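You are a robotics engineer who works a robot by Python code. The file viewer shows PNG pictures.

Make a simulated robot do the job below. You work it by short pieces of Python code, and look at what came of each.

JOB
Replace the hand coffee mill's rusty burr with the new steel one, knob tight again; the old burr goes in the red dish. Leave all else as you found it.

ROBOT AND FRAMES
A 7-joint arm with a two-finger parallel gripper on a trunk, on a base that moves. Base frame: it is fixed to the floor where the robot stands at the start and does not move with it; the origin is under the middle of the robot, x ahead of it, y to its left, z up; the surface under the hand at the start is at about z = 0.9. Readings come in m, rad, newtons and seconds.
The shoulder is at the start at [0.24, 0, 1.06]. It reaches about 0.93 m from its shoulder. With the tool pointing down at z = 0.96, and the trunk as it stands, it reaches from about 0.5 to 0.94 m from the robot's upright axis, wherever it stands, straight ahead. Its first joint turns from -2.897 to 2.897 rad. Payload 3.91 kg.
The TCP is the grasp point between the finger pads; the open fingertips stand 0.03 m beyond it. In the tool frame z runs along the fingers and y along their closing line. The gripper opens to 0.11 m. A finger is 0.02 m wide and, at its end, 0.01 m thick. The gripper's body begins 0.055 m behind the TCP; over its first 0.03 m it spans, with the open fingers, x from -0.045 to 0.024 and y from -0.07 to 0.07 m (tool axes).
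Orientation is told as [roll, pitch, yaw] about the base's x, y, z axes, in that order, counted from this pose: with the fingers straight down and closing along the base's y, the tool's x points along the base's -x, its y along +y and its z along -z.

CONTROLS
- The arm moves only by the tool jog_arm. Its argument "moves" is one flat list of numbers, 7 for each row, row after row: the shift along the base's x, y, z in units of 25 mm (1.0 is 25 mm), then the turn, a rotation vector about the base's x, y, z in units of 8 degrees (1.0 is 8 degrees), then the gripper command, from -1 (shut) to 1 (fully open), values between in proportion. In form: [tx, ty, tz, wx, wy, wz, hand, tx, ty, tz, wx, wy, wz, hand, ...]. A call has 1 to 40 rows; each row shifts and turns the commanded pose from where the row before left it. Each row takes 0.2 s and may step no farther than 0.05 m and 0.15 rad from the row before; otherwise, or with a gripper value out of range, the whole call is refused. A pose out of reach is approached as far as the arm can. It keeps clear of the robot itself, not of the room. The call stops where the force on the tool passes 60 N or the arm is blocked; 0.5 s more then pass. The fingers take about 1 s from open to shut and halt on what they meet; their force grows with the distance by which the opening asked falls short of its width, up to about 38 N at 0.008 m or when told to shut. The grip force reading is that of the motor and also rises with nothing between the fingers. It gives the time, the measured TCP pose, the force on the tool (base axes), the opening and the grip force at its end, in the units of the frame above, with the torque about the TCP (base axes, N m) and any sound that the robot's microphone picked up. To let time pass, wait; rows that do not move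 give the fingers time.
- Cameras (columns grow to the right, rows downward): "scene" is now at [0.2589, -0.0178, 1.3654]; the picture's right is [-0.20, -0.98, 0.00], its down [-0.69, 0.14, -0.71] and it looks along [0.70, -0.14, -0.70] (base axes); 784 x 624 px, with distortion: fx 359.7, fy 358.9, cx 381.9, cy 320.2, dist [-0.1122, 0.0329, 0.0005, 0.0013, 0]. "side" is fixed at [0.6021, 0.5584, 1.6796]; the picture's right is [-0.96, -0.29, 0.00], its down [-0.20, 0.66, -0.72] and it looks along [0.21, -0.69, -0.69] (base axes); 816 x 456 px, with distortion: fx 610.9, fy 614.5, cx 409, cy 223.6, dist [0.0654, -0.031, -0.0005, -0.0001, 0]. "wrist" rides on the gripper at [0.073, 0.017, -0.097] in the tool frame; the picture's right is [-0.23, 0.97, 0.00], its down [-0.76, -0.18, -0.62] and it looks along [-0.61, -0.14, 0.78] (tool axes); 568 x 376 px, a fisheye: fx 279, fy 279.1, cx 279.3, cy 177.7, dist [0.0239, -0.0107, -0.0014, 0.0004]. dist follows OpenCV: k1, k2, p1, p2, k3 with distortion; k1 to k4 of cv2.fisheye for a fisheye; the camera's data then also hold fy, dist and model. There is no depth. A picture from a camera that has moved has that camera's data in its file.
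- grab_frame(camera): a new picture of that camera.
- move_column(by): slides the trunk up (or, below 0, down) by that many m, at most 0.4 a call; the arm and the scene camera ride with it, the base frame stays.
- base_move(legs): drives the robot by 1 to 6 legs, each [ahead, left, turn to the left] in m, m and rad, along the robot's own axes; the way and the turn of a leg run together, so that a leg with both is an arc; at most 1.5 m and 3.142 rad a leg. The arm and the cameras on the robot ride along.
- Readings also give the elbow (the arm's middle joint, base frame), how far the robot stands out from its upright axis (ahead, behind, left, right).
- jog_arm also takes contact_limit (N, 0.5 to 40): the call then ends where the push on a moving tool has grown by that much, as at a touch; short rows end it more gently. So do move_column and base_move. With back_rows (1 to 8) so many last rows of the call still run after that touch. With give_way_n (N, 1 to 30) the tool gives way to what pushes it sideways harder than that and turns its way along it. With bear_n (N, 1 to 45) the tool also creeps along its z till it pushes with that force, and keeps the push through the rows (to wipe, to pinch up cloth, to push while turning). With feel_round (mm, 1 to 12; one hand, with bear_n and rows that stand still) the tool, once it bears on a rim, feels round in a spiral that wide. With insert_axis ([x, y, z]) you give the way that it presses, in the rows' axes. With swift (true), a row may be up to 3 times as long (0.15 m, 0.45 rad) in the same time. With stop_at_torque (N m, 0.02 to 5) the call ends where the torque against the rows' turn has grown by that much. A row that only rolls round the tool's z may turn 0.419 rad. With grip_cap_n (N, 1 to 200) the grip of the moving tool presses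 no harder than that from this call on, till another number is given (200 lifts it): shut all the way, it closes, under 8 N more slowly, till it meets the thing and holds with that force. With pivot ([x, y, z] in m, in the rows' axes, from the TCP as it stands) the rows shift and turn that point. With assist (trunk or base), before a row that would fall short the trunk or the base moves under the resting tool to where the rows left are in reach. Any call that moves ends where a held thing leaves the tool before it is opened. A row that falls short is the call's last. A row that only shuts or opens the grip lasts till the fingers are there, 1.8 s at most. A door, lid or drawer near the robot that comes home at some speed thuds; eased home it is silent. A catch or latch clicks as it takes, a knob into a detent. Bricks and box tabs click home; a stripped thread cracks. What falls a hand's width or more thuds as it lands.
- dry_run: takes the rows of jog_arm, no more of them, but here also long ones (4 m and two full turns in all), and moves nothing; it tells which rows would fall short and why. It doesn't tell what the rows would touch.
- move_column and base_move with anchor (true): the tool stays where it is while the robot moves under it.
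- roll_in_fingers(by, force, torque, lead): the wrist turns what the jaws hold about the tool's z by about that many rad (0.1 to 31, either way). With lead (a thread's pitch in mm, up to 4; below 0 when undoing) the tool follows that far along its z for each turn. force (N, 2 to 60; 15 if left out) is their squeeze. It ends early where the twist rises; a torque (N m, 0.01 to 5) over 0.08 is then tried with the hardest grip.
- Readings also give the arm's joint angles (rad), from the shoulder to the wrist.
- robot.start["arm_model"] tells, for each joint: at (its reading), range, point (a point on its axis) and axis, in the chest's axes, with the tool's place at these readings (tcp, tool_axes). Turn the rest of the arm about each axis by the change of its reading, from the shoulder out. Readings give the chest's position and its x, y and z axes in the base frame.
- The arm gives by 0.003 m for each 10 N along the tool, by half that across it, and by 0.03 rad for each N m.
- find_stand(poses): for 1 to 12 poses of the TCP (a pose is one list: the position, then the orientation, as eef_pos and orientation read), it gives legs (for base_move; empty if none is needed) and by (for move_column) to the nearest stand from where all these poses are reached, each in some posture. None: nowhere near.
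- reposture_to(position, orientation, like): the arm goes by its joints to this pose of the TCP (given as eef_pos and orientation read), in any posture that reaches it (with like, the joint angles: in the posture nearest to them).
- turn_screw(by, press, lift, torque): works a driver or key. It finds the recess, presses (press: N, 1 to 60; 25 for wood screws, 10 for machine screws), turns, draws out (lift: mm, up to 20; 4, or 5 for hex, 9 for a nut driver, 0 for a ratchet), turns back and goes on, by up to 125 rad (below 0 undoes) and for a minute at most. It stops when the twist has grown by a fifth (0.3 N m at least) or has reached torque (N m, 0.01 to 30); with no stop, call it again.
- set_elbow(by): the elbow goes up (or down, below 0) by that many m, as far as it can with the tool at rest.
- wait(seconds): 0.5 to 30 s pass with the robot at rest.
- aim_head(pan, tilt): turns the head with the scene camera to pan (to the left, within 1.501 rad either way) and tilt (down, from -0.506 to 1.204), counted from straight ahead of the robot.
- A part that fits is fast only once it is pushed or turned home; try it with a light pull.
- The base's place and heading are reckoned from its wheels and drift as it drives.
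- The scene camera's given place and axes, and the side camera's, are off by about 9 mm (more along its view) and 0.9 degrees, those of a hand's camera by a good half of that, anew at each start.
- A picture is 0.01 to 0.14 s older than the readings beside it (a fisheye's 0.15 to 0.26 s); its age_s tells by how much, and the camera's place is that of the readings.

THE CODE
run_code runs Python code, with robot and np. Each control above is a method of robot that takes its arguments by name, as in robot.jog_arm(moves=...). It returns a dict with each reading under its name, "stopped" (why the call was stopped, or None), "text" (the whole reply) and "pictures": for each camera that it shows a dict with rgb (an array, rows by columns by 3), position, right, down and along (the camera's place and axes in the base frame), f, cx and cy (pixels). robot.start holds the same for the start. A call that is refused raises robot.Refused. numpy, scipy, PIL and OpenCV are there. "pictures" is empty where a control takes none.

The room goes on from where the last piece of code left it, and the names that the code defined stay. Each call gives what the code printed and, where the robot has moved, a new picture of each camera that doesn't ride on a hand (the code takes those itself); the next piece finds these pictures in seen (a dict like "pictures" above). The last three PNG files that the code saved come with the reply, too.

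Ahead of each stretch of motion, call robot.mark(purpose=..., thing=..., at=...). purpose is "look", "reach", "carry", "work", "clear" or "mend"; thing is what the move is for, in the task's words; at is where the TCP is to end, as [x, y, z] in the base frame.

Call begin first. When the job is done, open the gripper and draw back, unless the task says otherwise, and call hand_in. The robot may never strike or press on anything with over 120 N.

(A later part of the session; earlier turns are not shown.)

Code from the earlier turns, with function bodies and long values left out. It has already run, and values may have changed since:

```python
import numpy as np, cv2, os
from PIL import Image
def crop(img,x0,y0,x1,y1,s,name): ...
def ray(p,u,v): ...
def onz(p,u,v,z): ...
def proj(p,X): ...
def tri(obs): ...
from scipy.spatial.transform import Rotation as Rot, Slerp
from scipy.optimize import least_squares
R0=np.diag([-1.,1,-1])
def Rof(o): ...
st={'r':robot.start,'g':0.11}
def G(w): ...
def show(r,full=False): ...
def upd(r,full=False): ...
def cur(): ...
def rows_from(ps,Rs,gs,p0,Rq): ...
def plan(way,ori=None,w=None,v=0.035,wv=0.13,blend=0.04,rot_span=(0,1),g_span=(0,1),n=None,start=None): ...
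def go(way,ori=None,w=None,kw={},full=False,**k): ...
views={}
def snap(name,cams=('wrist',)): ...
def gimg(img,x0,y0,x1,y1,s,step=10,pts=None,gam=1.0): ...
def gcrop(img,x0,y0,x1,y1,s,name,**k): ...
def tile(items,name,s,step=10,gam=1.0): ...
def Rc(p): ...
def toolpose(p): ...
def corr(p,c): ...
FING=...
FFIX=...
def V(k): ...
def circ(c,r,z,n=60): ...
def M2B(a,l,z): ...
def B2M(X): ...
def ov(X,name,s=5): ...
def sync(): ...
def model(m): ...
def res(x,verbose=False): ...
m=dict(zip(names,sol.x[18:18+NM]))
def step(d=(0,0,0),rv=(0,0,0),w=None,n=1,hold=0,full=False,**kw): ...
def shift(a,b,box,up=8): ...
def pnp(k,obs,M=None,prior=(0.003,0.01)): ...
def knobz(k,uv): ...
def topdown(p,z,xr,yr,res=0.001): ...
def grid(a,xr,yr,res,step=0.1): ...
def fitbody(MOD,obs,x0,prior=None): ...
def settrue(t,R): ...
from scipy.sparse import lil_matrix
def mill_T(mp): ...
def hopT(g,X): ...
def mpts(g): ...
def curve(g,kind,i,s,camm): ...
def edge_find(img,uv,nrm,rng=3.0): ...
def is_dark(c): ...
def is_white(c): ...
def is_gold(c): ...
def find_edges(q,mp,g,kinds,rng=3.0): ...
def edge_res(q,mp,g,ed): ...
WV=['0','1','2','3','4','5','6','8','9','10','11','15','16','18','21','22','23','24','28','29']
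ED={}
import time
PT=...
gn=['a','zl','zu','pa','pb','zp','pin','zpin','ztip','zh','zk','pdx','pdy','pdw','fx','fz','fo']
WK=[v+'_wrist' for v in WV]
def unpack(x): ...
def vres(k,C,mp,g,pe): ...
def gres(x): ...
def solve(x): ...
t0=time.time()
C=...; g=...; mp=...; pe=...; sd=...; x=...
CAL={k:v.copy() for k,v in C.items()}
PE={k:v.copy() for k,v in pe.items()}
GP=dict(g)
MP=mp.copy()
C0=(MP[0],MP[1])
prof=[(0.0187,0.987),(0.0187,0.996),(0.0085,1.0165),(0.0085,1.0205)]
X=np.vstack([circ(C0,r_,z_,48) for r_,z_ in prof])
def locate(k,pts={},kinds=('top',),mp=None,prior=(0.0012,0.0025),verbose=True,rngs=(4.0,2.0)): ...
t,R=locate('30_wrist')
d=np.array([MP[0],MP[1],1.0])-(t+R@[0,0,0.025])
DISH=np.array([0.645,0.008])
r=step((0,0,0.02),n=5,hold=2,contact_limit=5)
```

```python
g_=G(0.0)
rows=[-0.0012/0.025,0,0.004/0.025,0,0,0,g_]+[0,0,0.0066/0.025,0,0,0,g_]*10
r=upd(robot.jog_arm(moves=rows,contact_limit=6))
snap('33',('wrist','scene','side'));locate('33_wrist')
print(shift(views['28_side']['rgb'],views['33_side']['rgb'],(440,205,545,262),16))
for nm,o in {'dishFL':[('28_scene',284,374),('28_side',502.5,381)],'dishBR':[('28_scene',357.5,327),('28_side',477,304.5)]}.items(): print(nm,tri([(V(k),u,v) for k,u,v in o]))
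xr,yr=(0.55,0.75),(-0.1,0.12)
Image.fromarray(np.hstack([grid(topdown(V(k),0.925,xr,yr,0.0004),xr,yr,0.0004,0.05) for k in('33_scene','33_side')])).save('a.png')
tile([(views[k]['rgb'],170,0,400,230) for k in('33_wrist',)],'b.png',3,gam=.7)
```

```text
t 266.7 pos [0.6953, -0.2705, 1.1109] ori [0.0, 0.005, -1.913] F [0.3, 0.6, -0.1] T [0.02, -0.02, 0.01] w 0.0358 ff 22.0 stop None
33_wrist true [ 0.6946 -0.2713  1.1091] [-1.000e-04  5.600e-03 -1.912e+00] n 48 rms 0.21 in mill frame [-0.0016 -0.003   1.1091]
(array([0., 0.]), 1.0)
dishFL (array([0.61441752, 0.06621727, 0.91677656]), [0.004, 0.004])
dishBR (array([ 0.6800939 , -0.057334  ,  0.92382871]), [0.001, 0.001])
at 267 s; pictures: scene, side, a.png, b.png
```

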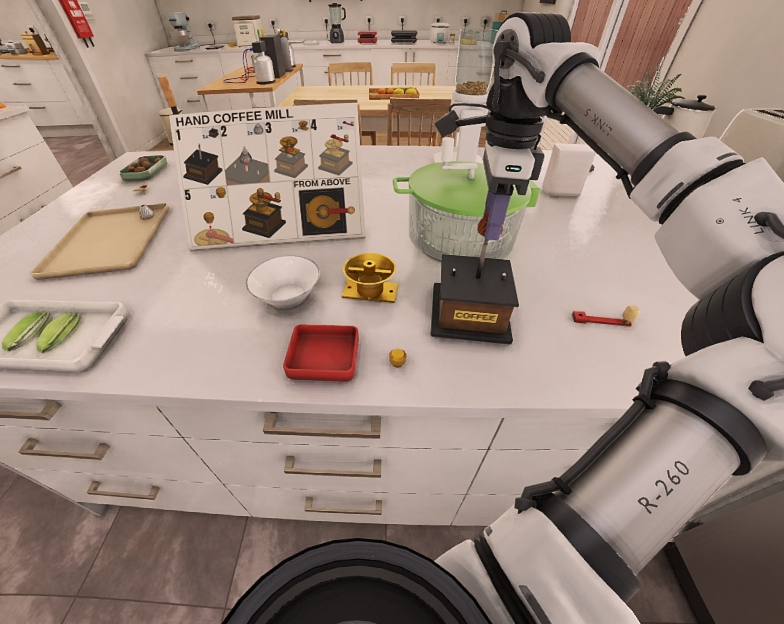

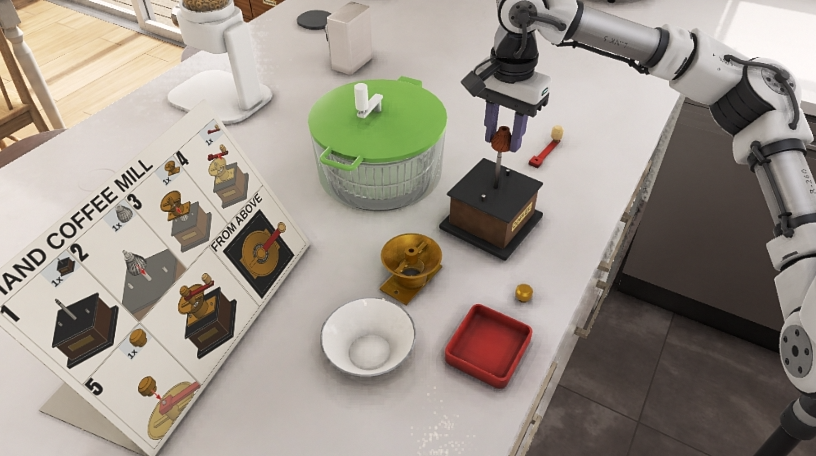

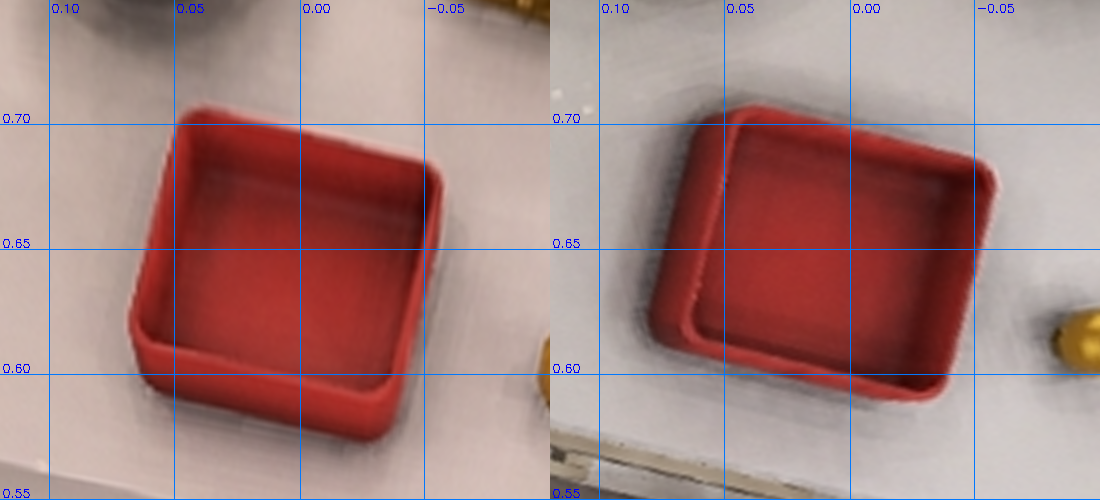

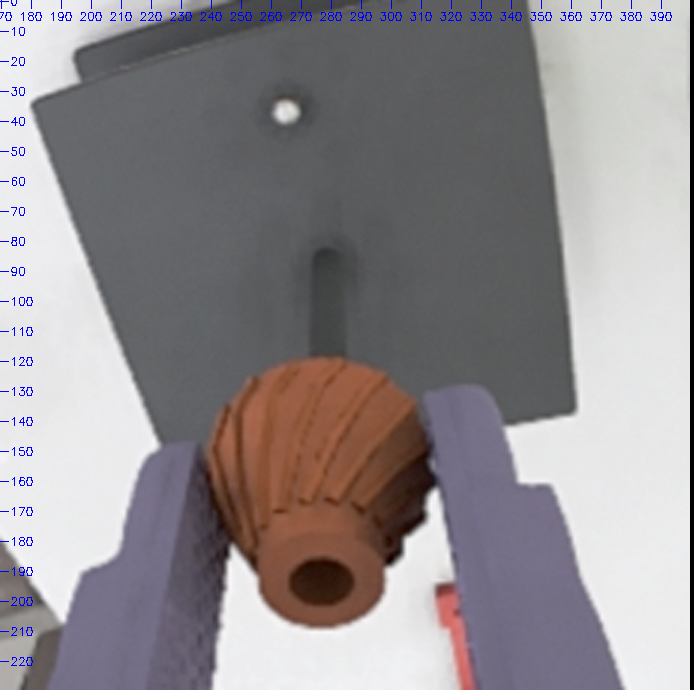

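```python
DISH=np.array([0.648,0.004])
p,o=cur()
way=[[0.692,-0.26,1.125],[DISH[0]+0.005,DISH[1]-0.02,1.09],[DISH[0],DISH[1],0.99],[DISH[0],DISH[1],0.948]]
oo=[0,0,np.radians(-103)]
rows,_=plan(way,oo,blend=0.06);d=robot.dry_run(moves=rows)['text'];print(len(rows)//7,d)
if 'every row' in d:
    go(way,oo,blend=0.06)
    r=step((0,0,-0.018),n=12,contact_limit=2.5,full=True)
    snap('34',('wrist','scene','side'))
    gcrop(views['34_wrist']['rgb'],100,0,460,300,3,'b.png')
```

```text
15 every row is in reach
t 270.1 pos [0.6491, 0.0057, 0.9479] ori [-0.004, -0.002, -1.796] F [0.6, 0.1, -1.3] T [-0.01, -0.01, 0.0] w 0.0358 ff 22.1 stop None
clock: 272.3
eef_pos: [0.6487, 0.0035, 0.9374]
orientation: [-0.002, -0.002, -1.796]
force: [0.3, 0.5, 0.4]
torque: [-0.01, -0.03, 0.01]
grip_width: 0.0358
finger_force: 22.2
joint angles: [1.07, 1.798, -1.478, 2.11, -1.326, 1.534, -0.298]
elbow: [0.4343, -0.2896, 1.1468]
joints allow a turn about the tool's z of: [3.316, -2.618]
trunk travel left (down, up): [-0.578, 0.104]
robot x, y, heading: [0.0014, 0.003, 0.003]
stands out: [0.709, 0.34, 0.34, 0.36]
chest position: [0.1404, -0.0004, 1.0641]
chest axes: [[1.0, 0.0, 0.0], [0.0, 1.0, 0.0], [0.0, 0.0, 1.0]]
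head pan, tilt: [-0.197, 0.78]
stopped in row 9: the force on the tool changed by as much as was asked; the commanded pose now lies on the row's line, as far along as the tool got
at 272 s; pictures: scene, side, b.png
```

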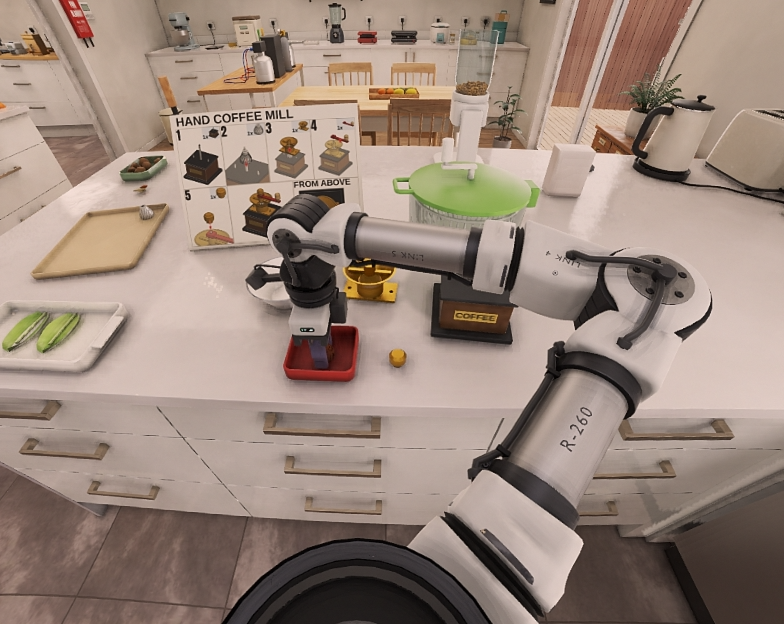

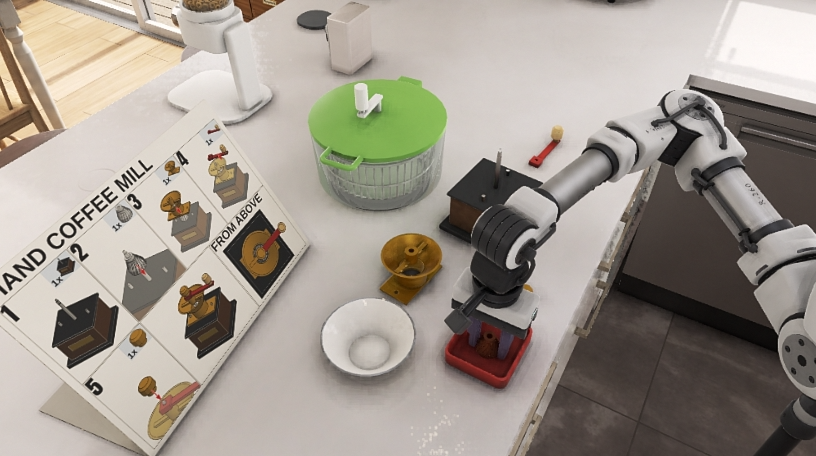

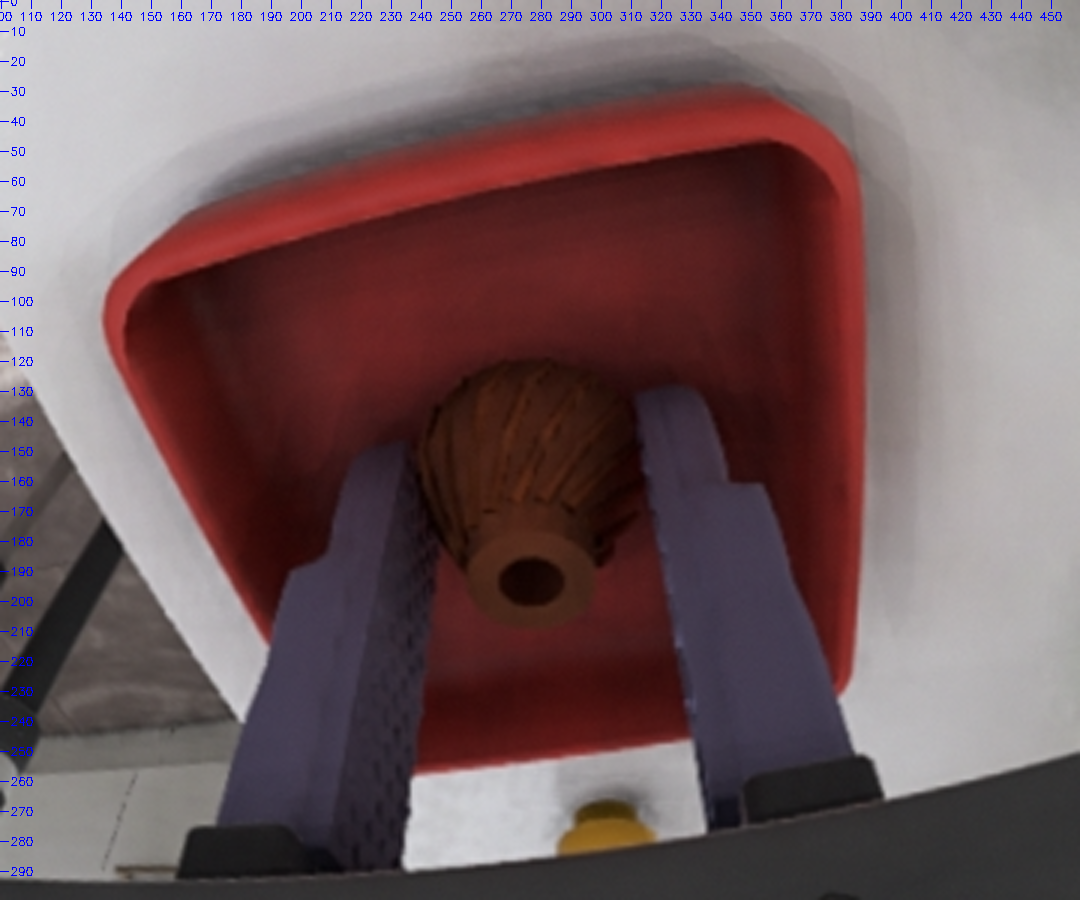

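```python
robot.mark(purpose='clear',thing='rusty burr',at=[0.62,0.0,1.13])
step(w=0.047,hold=1)
go([[0.648,0.004,1.03],[0.62,0.0,1.13]],None,0.056,g_span=(0.4,1))
snap('35',('scene','side','wrist'))
robot.mark(purpose='look',thing='new steel burr and the way to it',at=[0.62,0.0,1.13])
r=upd(robot.aim_head(pan=0.85,tilt=0.72))
snap('36',('scene',))
gcrop(views['36_scene']['rgb'],0,0,784,624,2,'a.png',step=50)
for k,uv in(('2_scene',(145.7,213.5)),):
    for z in (0.902,0.906,0.91): print(onz(V(k),*uv,z))
```

```text
t 273.1 pos [0.6487, 0.0035, 0.9373] ori [-0.002, -0.002, -1.796] F [-0.3, -0.5, 0.1] T [0.02, 0.02, 0.02] w 0.0465 ff 0.1 stop None
t 275.2 pos [0.6189, 0.0017, 1.1286] ori [0.003, -0.002, -1.795] F [-0.4, 0.1, 0.9] T [0.0, -0.03, 0.02] w 0.0558 ff 0.0 stop None
t 276.9 pos [0.6188, 0.0016, 1.129] ori [0.001, -0.002, -1.797] F [-0.6, -0.4, -0.5] T [0.02, 0.0, 0.01] w 0.0558 ff 0.1 stop None
[1.25562535 0.46175842 0.902     ]
[1.24693587 0.4575923  0.906     ]
[1.23824638 0.45342617 0.91      ]
at 277 s; pictures: scene, side, a.png
```

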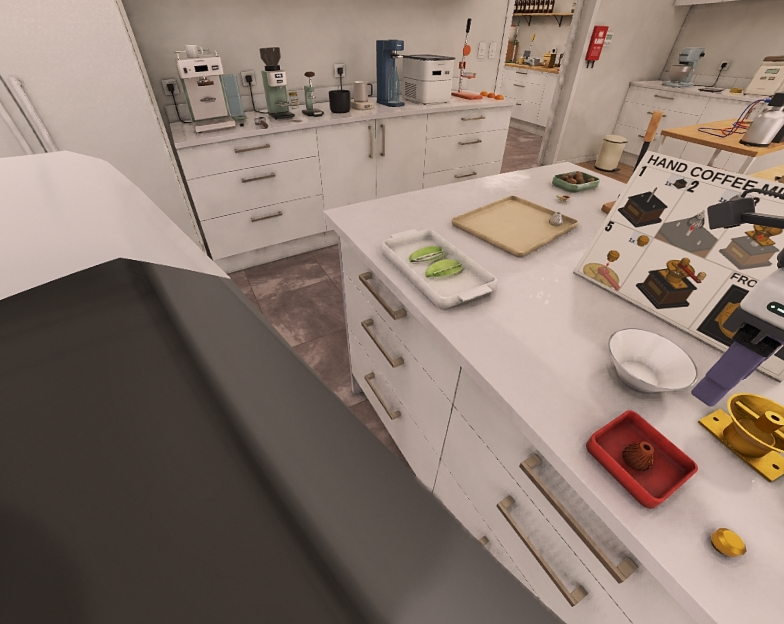

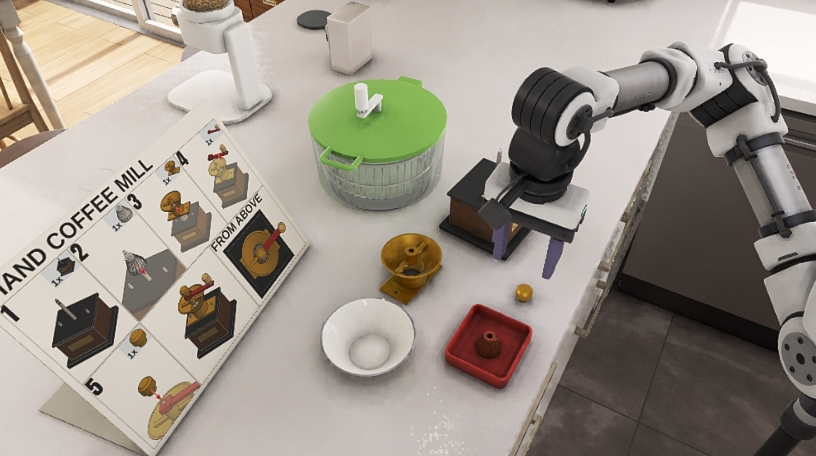

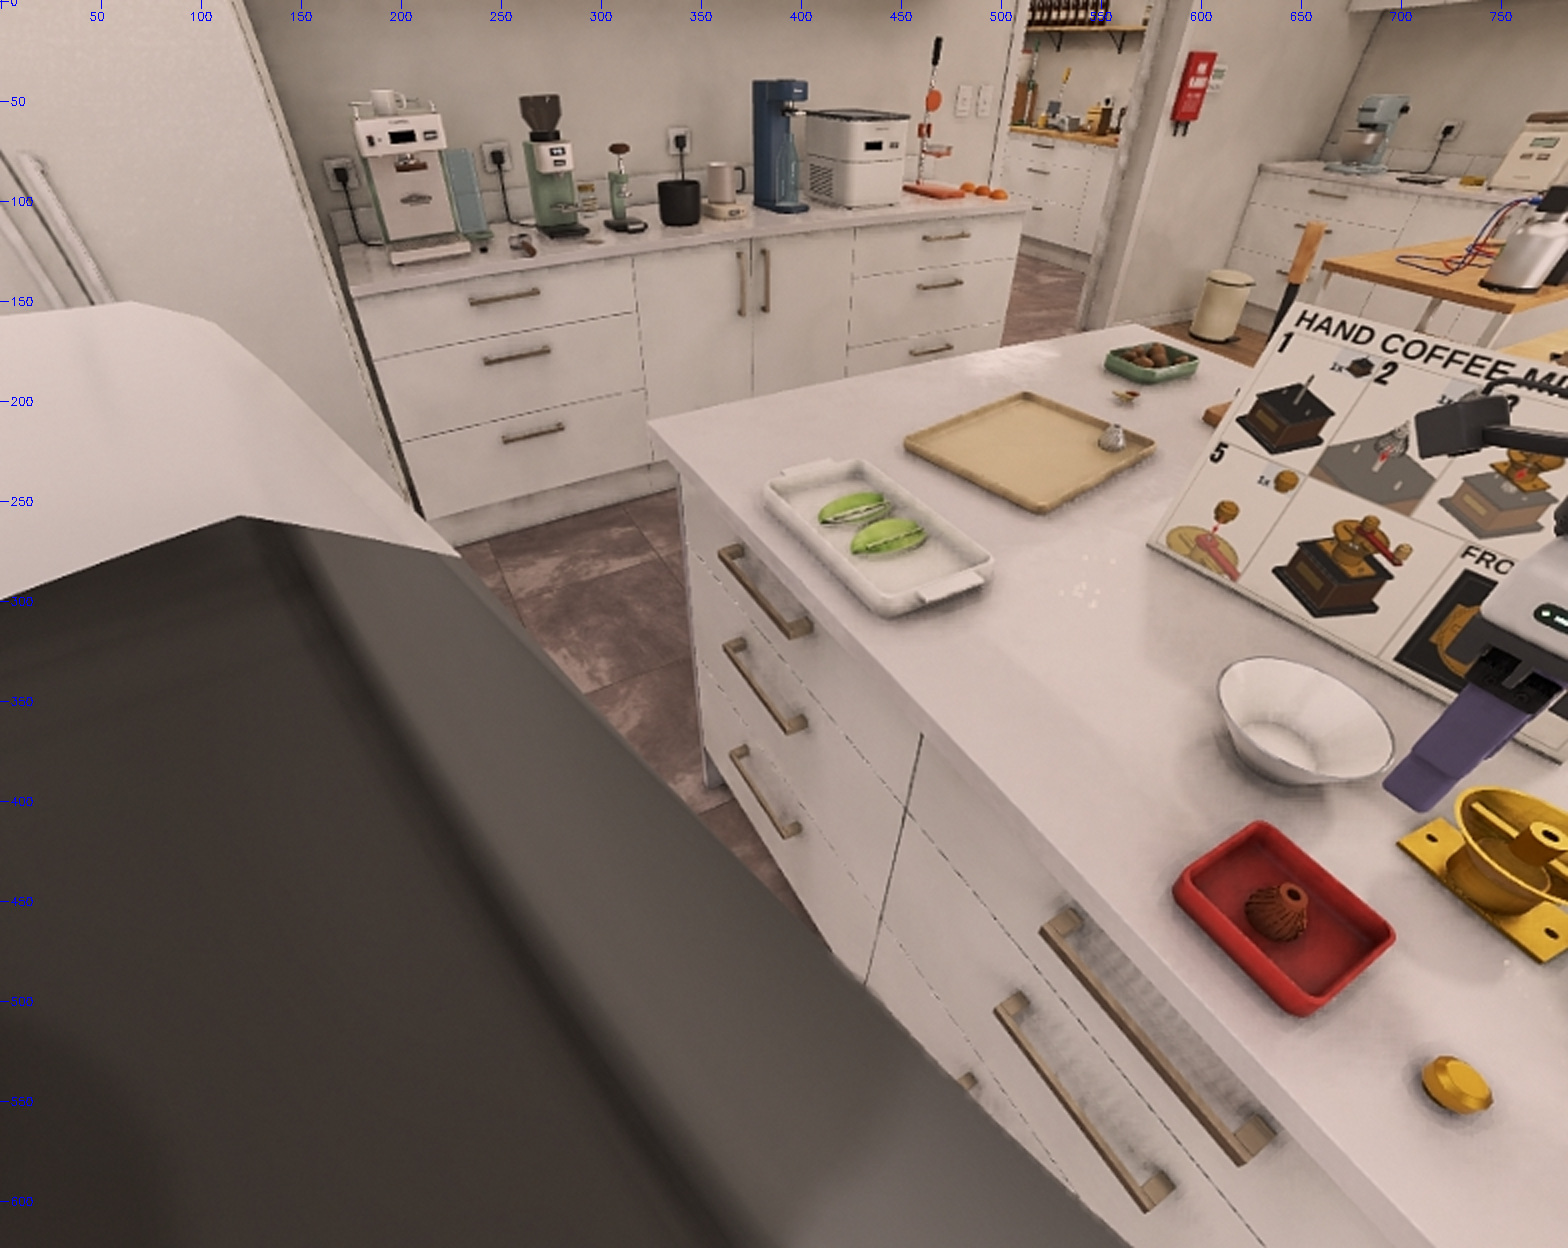

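```python
q=V('36_scene');ZC=0.901
E={'corner':(323.5,211.5),'frontedge':(700,606),'farcorner':(567,161.5),'front2':(461,355)}
E={k:onz(q,*v,ZC) for k,v in E.items()};print({k:v.round(3) for k,v in E.items()})
vv=E['corner']-E['frontedge'];vv/=np.linalg.norm(vv);uu=np.array([vv[1],-vv[0],0]);print('island yaw',np.arctan2(uu[1],uu[0]))
UV=lambda X:np.array([X@uu,X@vv]).round(3)
for k,v in E.items(): print(k,UV(v))
for nm,uv,z in [('other counter near end',(176,146),ZC),('other far end',(511,105),ZC),('plinth',(230,272),0),('plinth2',(337,243),0),('burr',(556.5,220.5),0.905),('tray',(452,221),0.915),('tray',(513,196),0.915),('tray',(578,221),0.915),('tray',(522,253),0.915),('card BL',(573,273),ZC),('leg',(354,392),0)]:
    X=onz(q,*uv,z);print(nm,X.round(3),UV(X))
print('card TL',tri([(q,646.5,151.5),(V('2_scene'),169.5,113.3)]))
print('burr top',tri([(q,558.7,212.3),(V('2_scene'),142,204.2)]))
for k,uv in(('2_scene',(300,401)),('2_scene',(600,408)),('2_scene',(0,388))): print(UV(onz(V(k),*uv,ZC)))
for nm,o in {'handle1':[('36_scene',620,582),('2_scene',381,438),('0_wrist',250,33)],'handle1L':[('36_scene',521,465),('2_scene',262.5,431),('0_wrist',360.5,36.5)]}.items():
    X,e=tri([(V(k),u,v) for k,u,v in o]);print(nm,X.round(3),UV(X),e)
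gcrop(views['36_scene']['rgb'],520,190,600,250,12,'a.png',step=5)
print(robot.find_stand(poses=[[1.25,0.457,0.935,0,0,-1.8]])['text'])
print(robot.find_stand(poses=[[1.15,0.3,0.935,0,0,-1.8]])['text'])
print(robot.find_stand(poses=[[1.0,0.0,0.935,0,0,-1.8]])['text'])
```

```text
{'corner': array([0.775, 0.96 , 0.901]), 'frontedge': array([ 0.527, -0.114,  0.901]), 'farcorner': array([1.852, 0.713, 0.901]), 'front2': array([0.622, 0.303, 0.901])}
island yaw -0.2266609466731381
corner [0.539 1.11 ]
frontedge [0.539 0.008]
farcorner [1.644 1.11 ]
front2 [0.538 0.435]
other counter near end [0.675 2.147 0.901] [0.175 2.244]
other far end [2.787 1.592 0.901] [2.358 2.178]
plinth [0.788 2.311 0.   ] [0.248 2.429]
plinth2 [1.576 2.126 0.   ] [1.058 2.425]
burr [1.257 0.455 0.905] [1.123 0.726]
tray [0.993 0.64  0.915] [0.824 0.847]
tray [1.29  0.63  0.915] [1.115 0.904]
tray [1.285 0.404 0.915] [1.161 0.682]
tray [0.992 0.414 0.915] [0.874 0.626]
card BL [1.032 0.292 0.901] [0.94  0.517]
leg [0.811 0.934 0.   ] [0.58  1.092]
card TL (array([1.19696453, 0.28464392, 1.15917827]), [0.0012, 0.0012])
burr top (array([1.21754098, 0.44169408, 0.94730491]), [0.0004, 0.0004])
[0.54  0.174]
[ 0.536 -0.277]
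[0.538 0.688]
handle1 [ 0.549 -0.073  0.776] [0.552 0.052] [0.0038, 0.0043, 0.0015]
handle1L [0.594 0.129 0.786] [0.55  0.259] [0.005, 0.0044, 0.0027]
legs: None
by: None
legs: [[0.3, 0.375, 0.0]]
by: 0.0
legs: [[0.225, 0.225, 0.0]]
by: 0.0
at 277 s; pictures: scene, side, a.png
```

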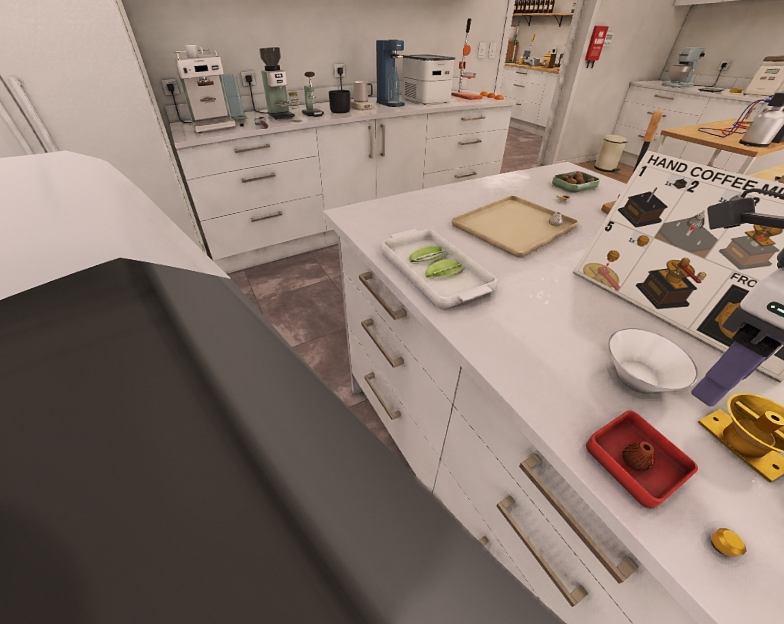

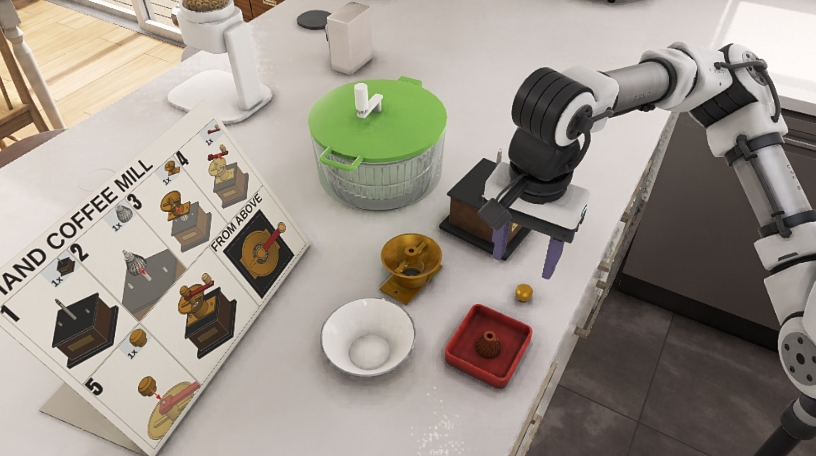

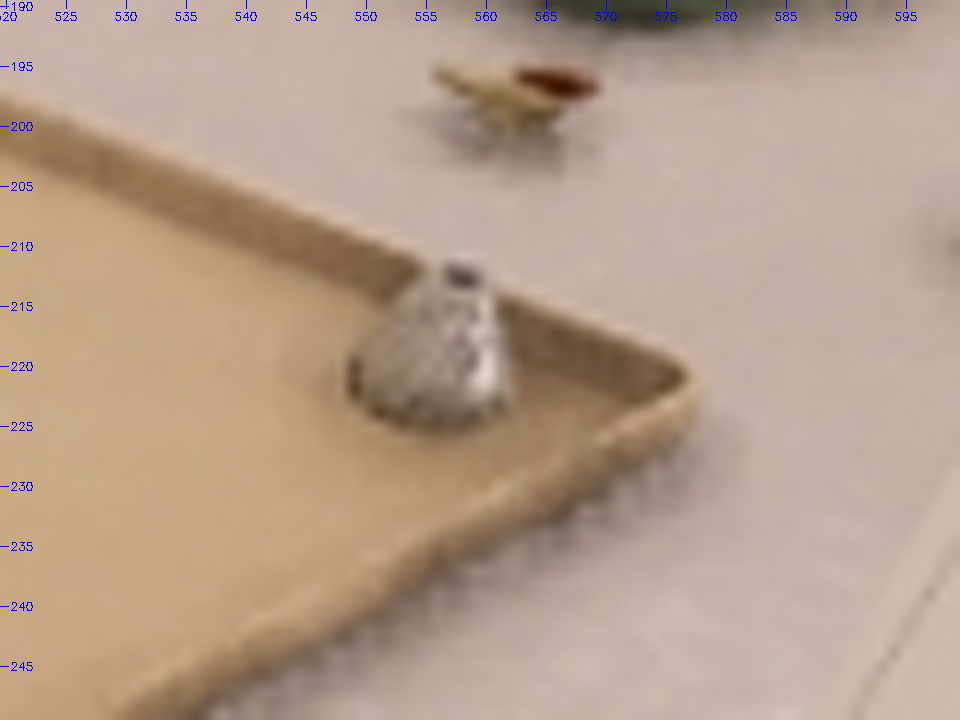

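```python
for x in (0.92,0.93,0.94,0.95,0.96):
    rows,_=plan([[x-0.03,0,1.03],[x,0,0.935]],[0,0,-0.8],0.055);print(x,robot.dry_run(moves=rows)['text'])
for uv in[(88,47),(127,91)]: print(onz(V('2_wrist'),*uv,0).round(2))
xr,yr=(-0.6,1.2),(-1.0,1.6)
ims=[grid(topdown(V(k),0.0,xr,yr,0.005),xr,yr,0.005,0.5) for k in('0_wrist','35_wrist','36_scene','2_scene','1_wrist','0_side')]
Image.fromarray(np.vstack([np.hstack(ims[:3]),np.hstack(ims[3:])])).save('a.png')
gcrop(views['35_wrist']['rgb'],0,0,568,376,2,'b.png',step=50)
for z in(0.933,0.936,0.94): print(onz(V('2_scene'),142,204.2,z).round(4),onz(V('36_scene'),558,212.3,z).round(4))
```

```text
0.92 every row is in reach
0.93 every row is in reach
0.94 every row is in reach
0.95 every row is in reach
0.96 every row is in reach
[-0.16  0.17  0.  ]
[-0.15 -0.15  0.  ]
[1.2496 0.4571 0.933 ] [1.2503 0.456  0.933 ]
[1.2426 0.4537 0.936 ] [1.2433 0.4533 0.936 ]
[1.2334 0.4493 0.94  ] [1.234  0.4498 0.94  ]
at 277 s; pictures: scene, side, a.png, b.png
```

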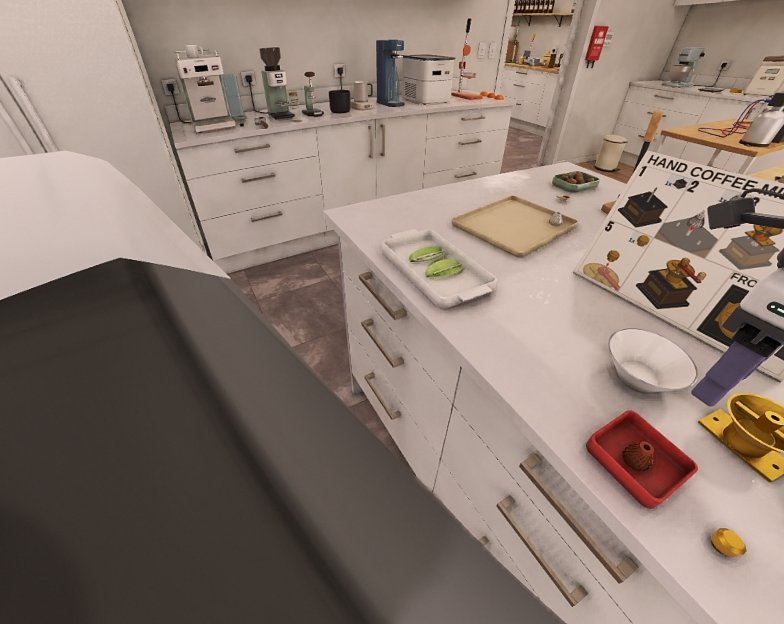

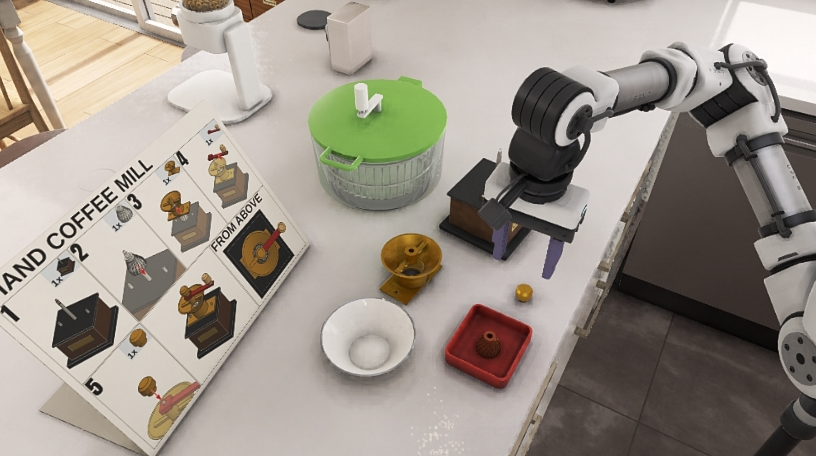

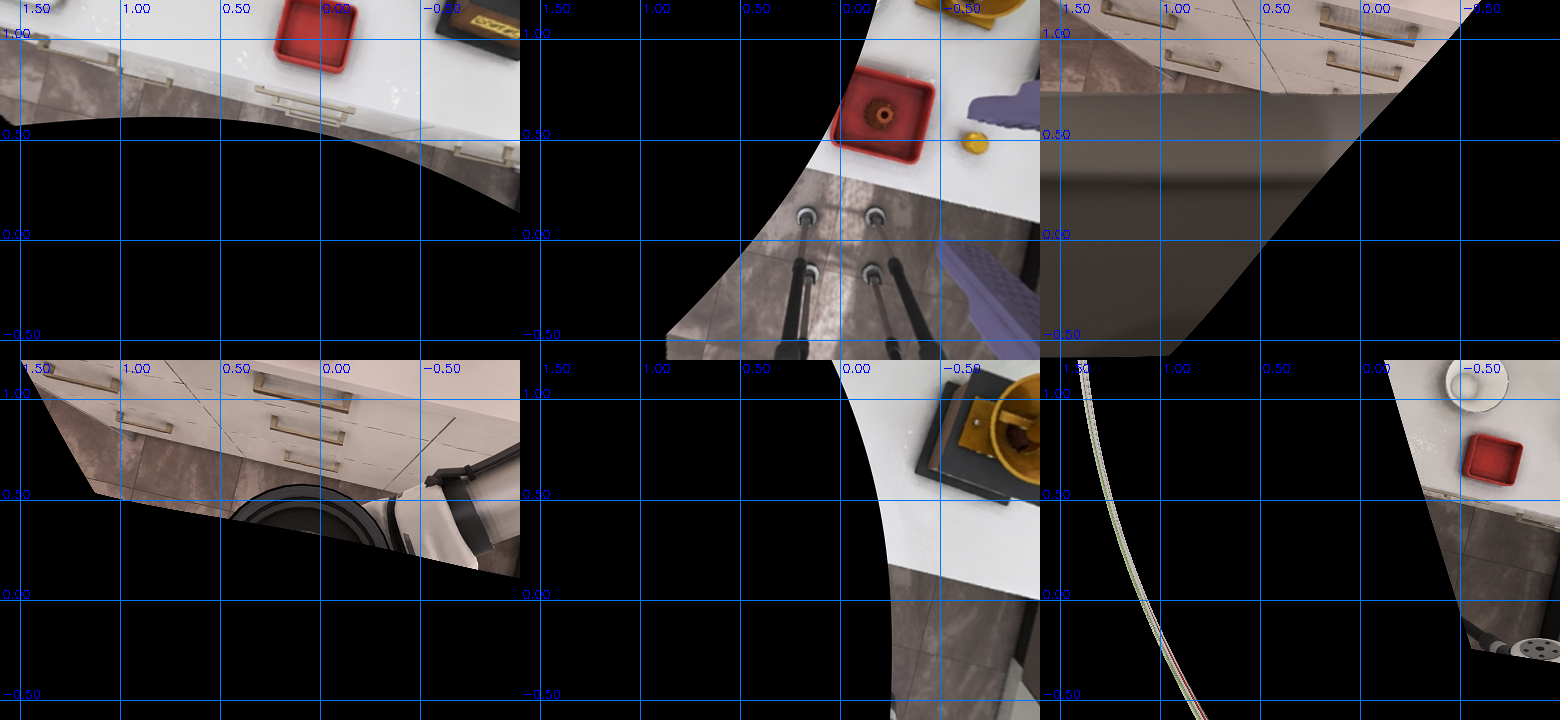

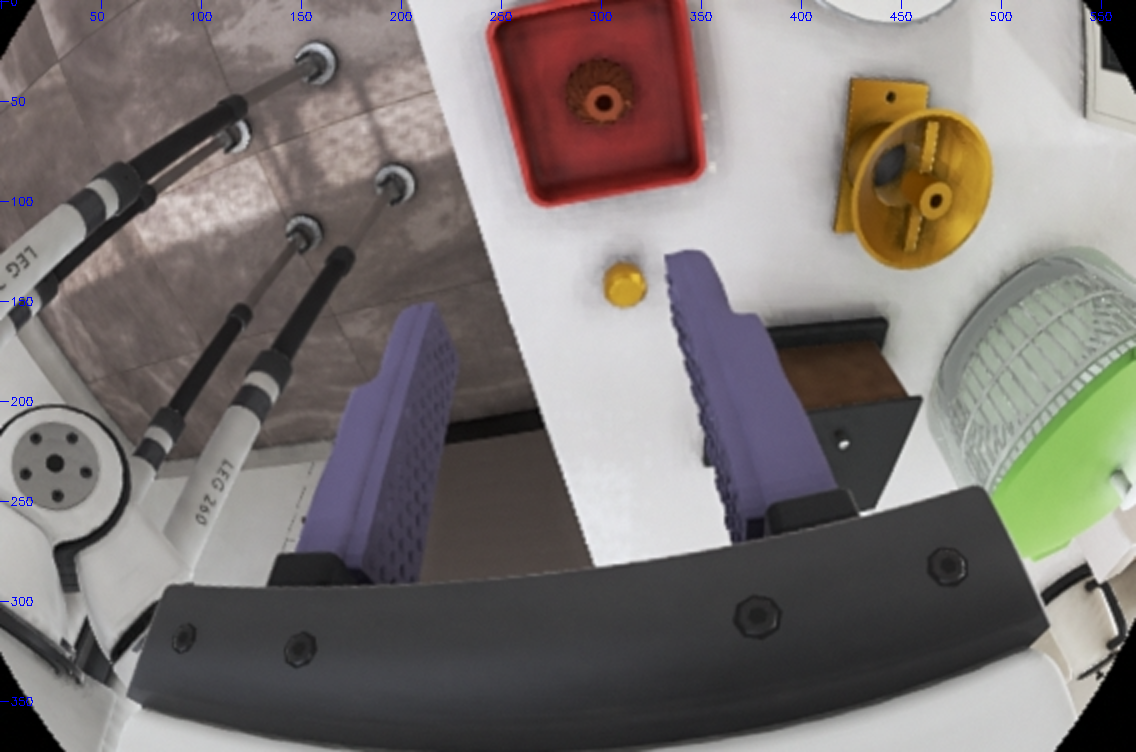

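```python
for x in (0.965,0.97,0.975,0.98,0.99):
    rows,_=plan([[x-0.02,0,1.02],[x,0,0.935]],[0,0,-0.8],0.055);print(x,robot.dry_run(moves=rows)['text'])
AM=robot.start['arm_model'];pt=np.array(AM['point'])
print(np.linalg.norm(pt[3]-pt[1]),np.linalg.norm(pt[5]-pt[3]))
```

```text
0.965 would fall short: row 14, 16 (row 14: the arm is stretched; short by 0.01 m and 0.017 rad; no clear posture reaches the last pose from here; it does with the base 0.1 m ahead and 0.0 to the left; it does with the tool turned by [0.367, -0.384, 0.0] rad about the base axes; with assist the robot looks for a place from which the rows are in reach)
0.97 would fall short: row 13, 14 (row 13: the arm is stretched; short by 0.009 m and 0.017 rad; no clear posture reaches the last pose from here; it does with the base 0.1 m ahead and 0.0 to the left; it does with the tool turned by [0.367, -0.384, 0.0] rad about the base axes; with assist the robot looks for a place from which the rows are in reach)
0.975 would fall short: row 13, 14, 17 (row 13: the arm is stretched; short by 0.019 m and 0.035 rad; no clear posture reaches the last pose from here; it does with the base 0.1 m ahead and 0.0 to the left; it does with the tool turned by [0.367, -0.384, 0.0] rad about the base axes; with assist the robot looks for a place from which the rows are in reach)
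0.98 would fall short: row 13, 14 (row 13: the arm is stretched; short by 0.03 m and 0.07 rad; no clear posture reaches the last pose from here; it does with the base 0.1 m ahead and 0.0 to the left; it does with the tool turned by [0.0, -0.524, 0.0] rad about the base axes; with assist the robot looks for a place from which the rows are in reach)
0.99 would fall short: row 13, 14, 17 (row 13: the arm is stretched; short by 0.017 m and 0.035 rad; no clear posture reaches the last pose from here; it does with the base 0.1 m ahead and 0.0 to the left; it does with the tool turned by [0.0, -0.524, 0.0] rad about the base axes; with assist the robot looks for a place from which the rows are in reach)
0.3617240522829523 0.3618063294084281
at 277 s; pictures: scene, side
```

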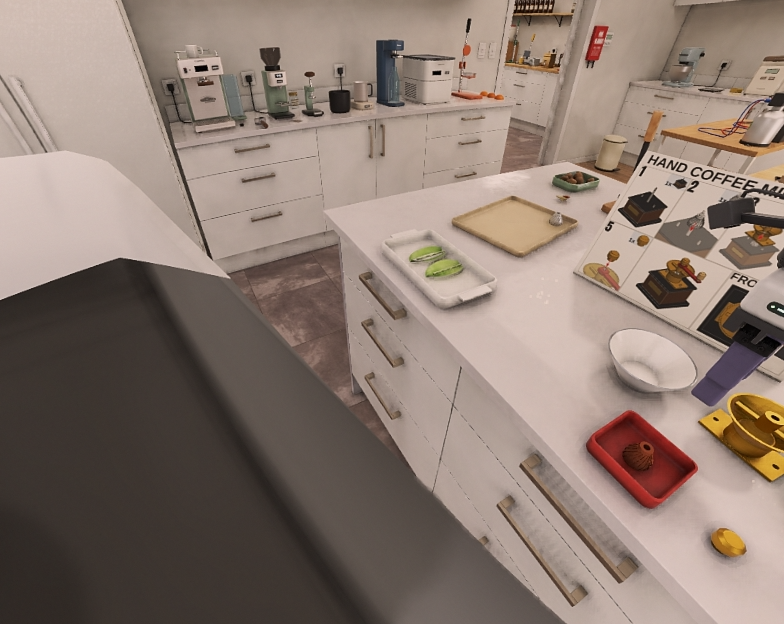

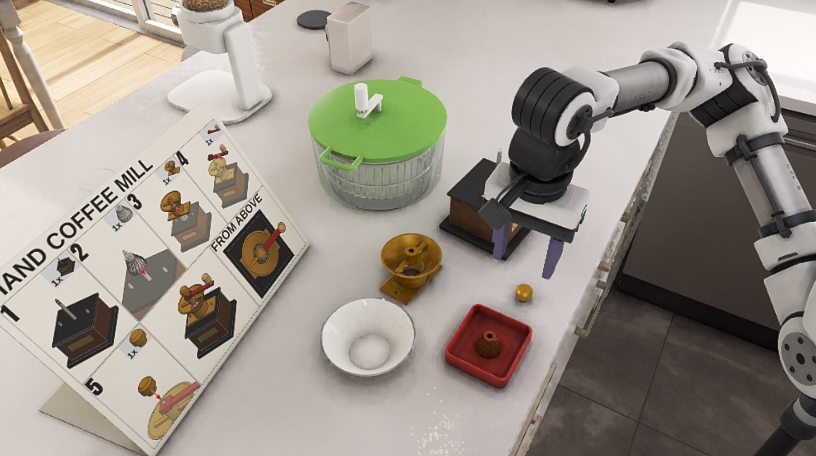

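```python
def leg_to(x,y,h):
    bx,by,bh=st['r']['robot x, y, heading'];c,s=np.cos(bh),np.sin(bh)
    d=np.array([[c,s],[-s,c]])@np.array([x-bx,y-by]);th=h-bh
    Vm=np.eye(2) if abs(th)<1e-6 else np.array([[np.sin(th),-(1-np.cos(th))],[1-np.cos(th),np.sin(th)]])/th
    a=np.linalg.solve(Vm,d);return [float(a[0]),float(a[1]),float(th)]
HOME=list(st['r']['robot x, y, heading'])
NB=np.array([1.244,0.454]);IY=-0.2267
tg=0.14*uu+0.722*vv
L=leg_to(tg[0],tg[1],IY);print(L)
robot.mark(purpose='reach',thing='new steel burr',at=[NB[0],NB[1],0.936])
r=upd(robot.base_move(legs=[L]),True)
r=upd(robot.aim_head(pan=-0.197,tilt=0.78))
snap('37',('scene','wrist','side'))
gcrop(views['37_wrist']['rgb'],0,0,568,376,2,'b.png',step=50)
gcrop(views['37_scene']['rgb'],0,0,784,624,2,'a.png',step=50)
```

```text
[0.22121942862155172, 0.6996079412360015, -0.22970000000000002]
clock: 282.6
eef_pos: [0.9009, 0.5368, 1.1286]
orientation: [0.002, -0.002, -2.011]
force: [-0.3, 0.5, -0.1]
torque: [-0.03, -0.02, 0.0]
grip_width: 0.0558
finger_force: 0.0
joint angles: [1.115, 2.012, -1.1, 1.936, -0.977, 1.805, -0.346]
elbow: [0.6366, 0.3134, 1.2335]
trunk travel left (down, up): [-0.578, 0.104]
robot x, y, heading: [0.2985, 0.6658, -0.211]
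stands out: [0.68, 0.34, 0.34, 0.343]
chest position: [0.4333, 0.6388, 1.0627]
chest axes: [[0.977, -0.2134, 0.0001], [0.2134, 0.977, -0.0007], [0.0001, 0.0007, 1.0]]
head pan, tilt: [0.85, 0.721]
t 284.3 pos [0.9021, 0.5372, 1.1283] ori [0.001, -0.002, -2.011] F [1.0, -0.3, -0.3] T [0.01, 0.0, -0.04] w 0.0558 ff 0.0 stop None
at 284 s; pictures: scene, side, b.png, a.png
```

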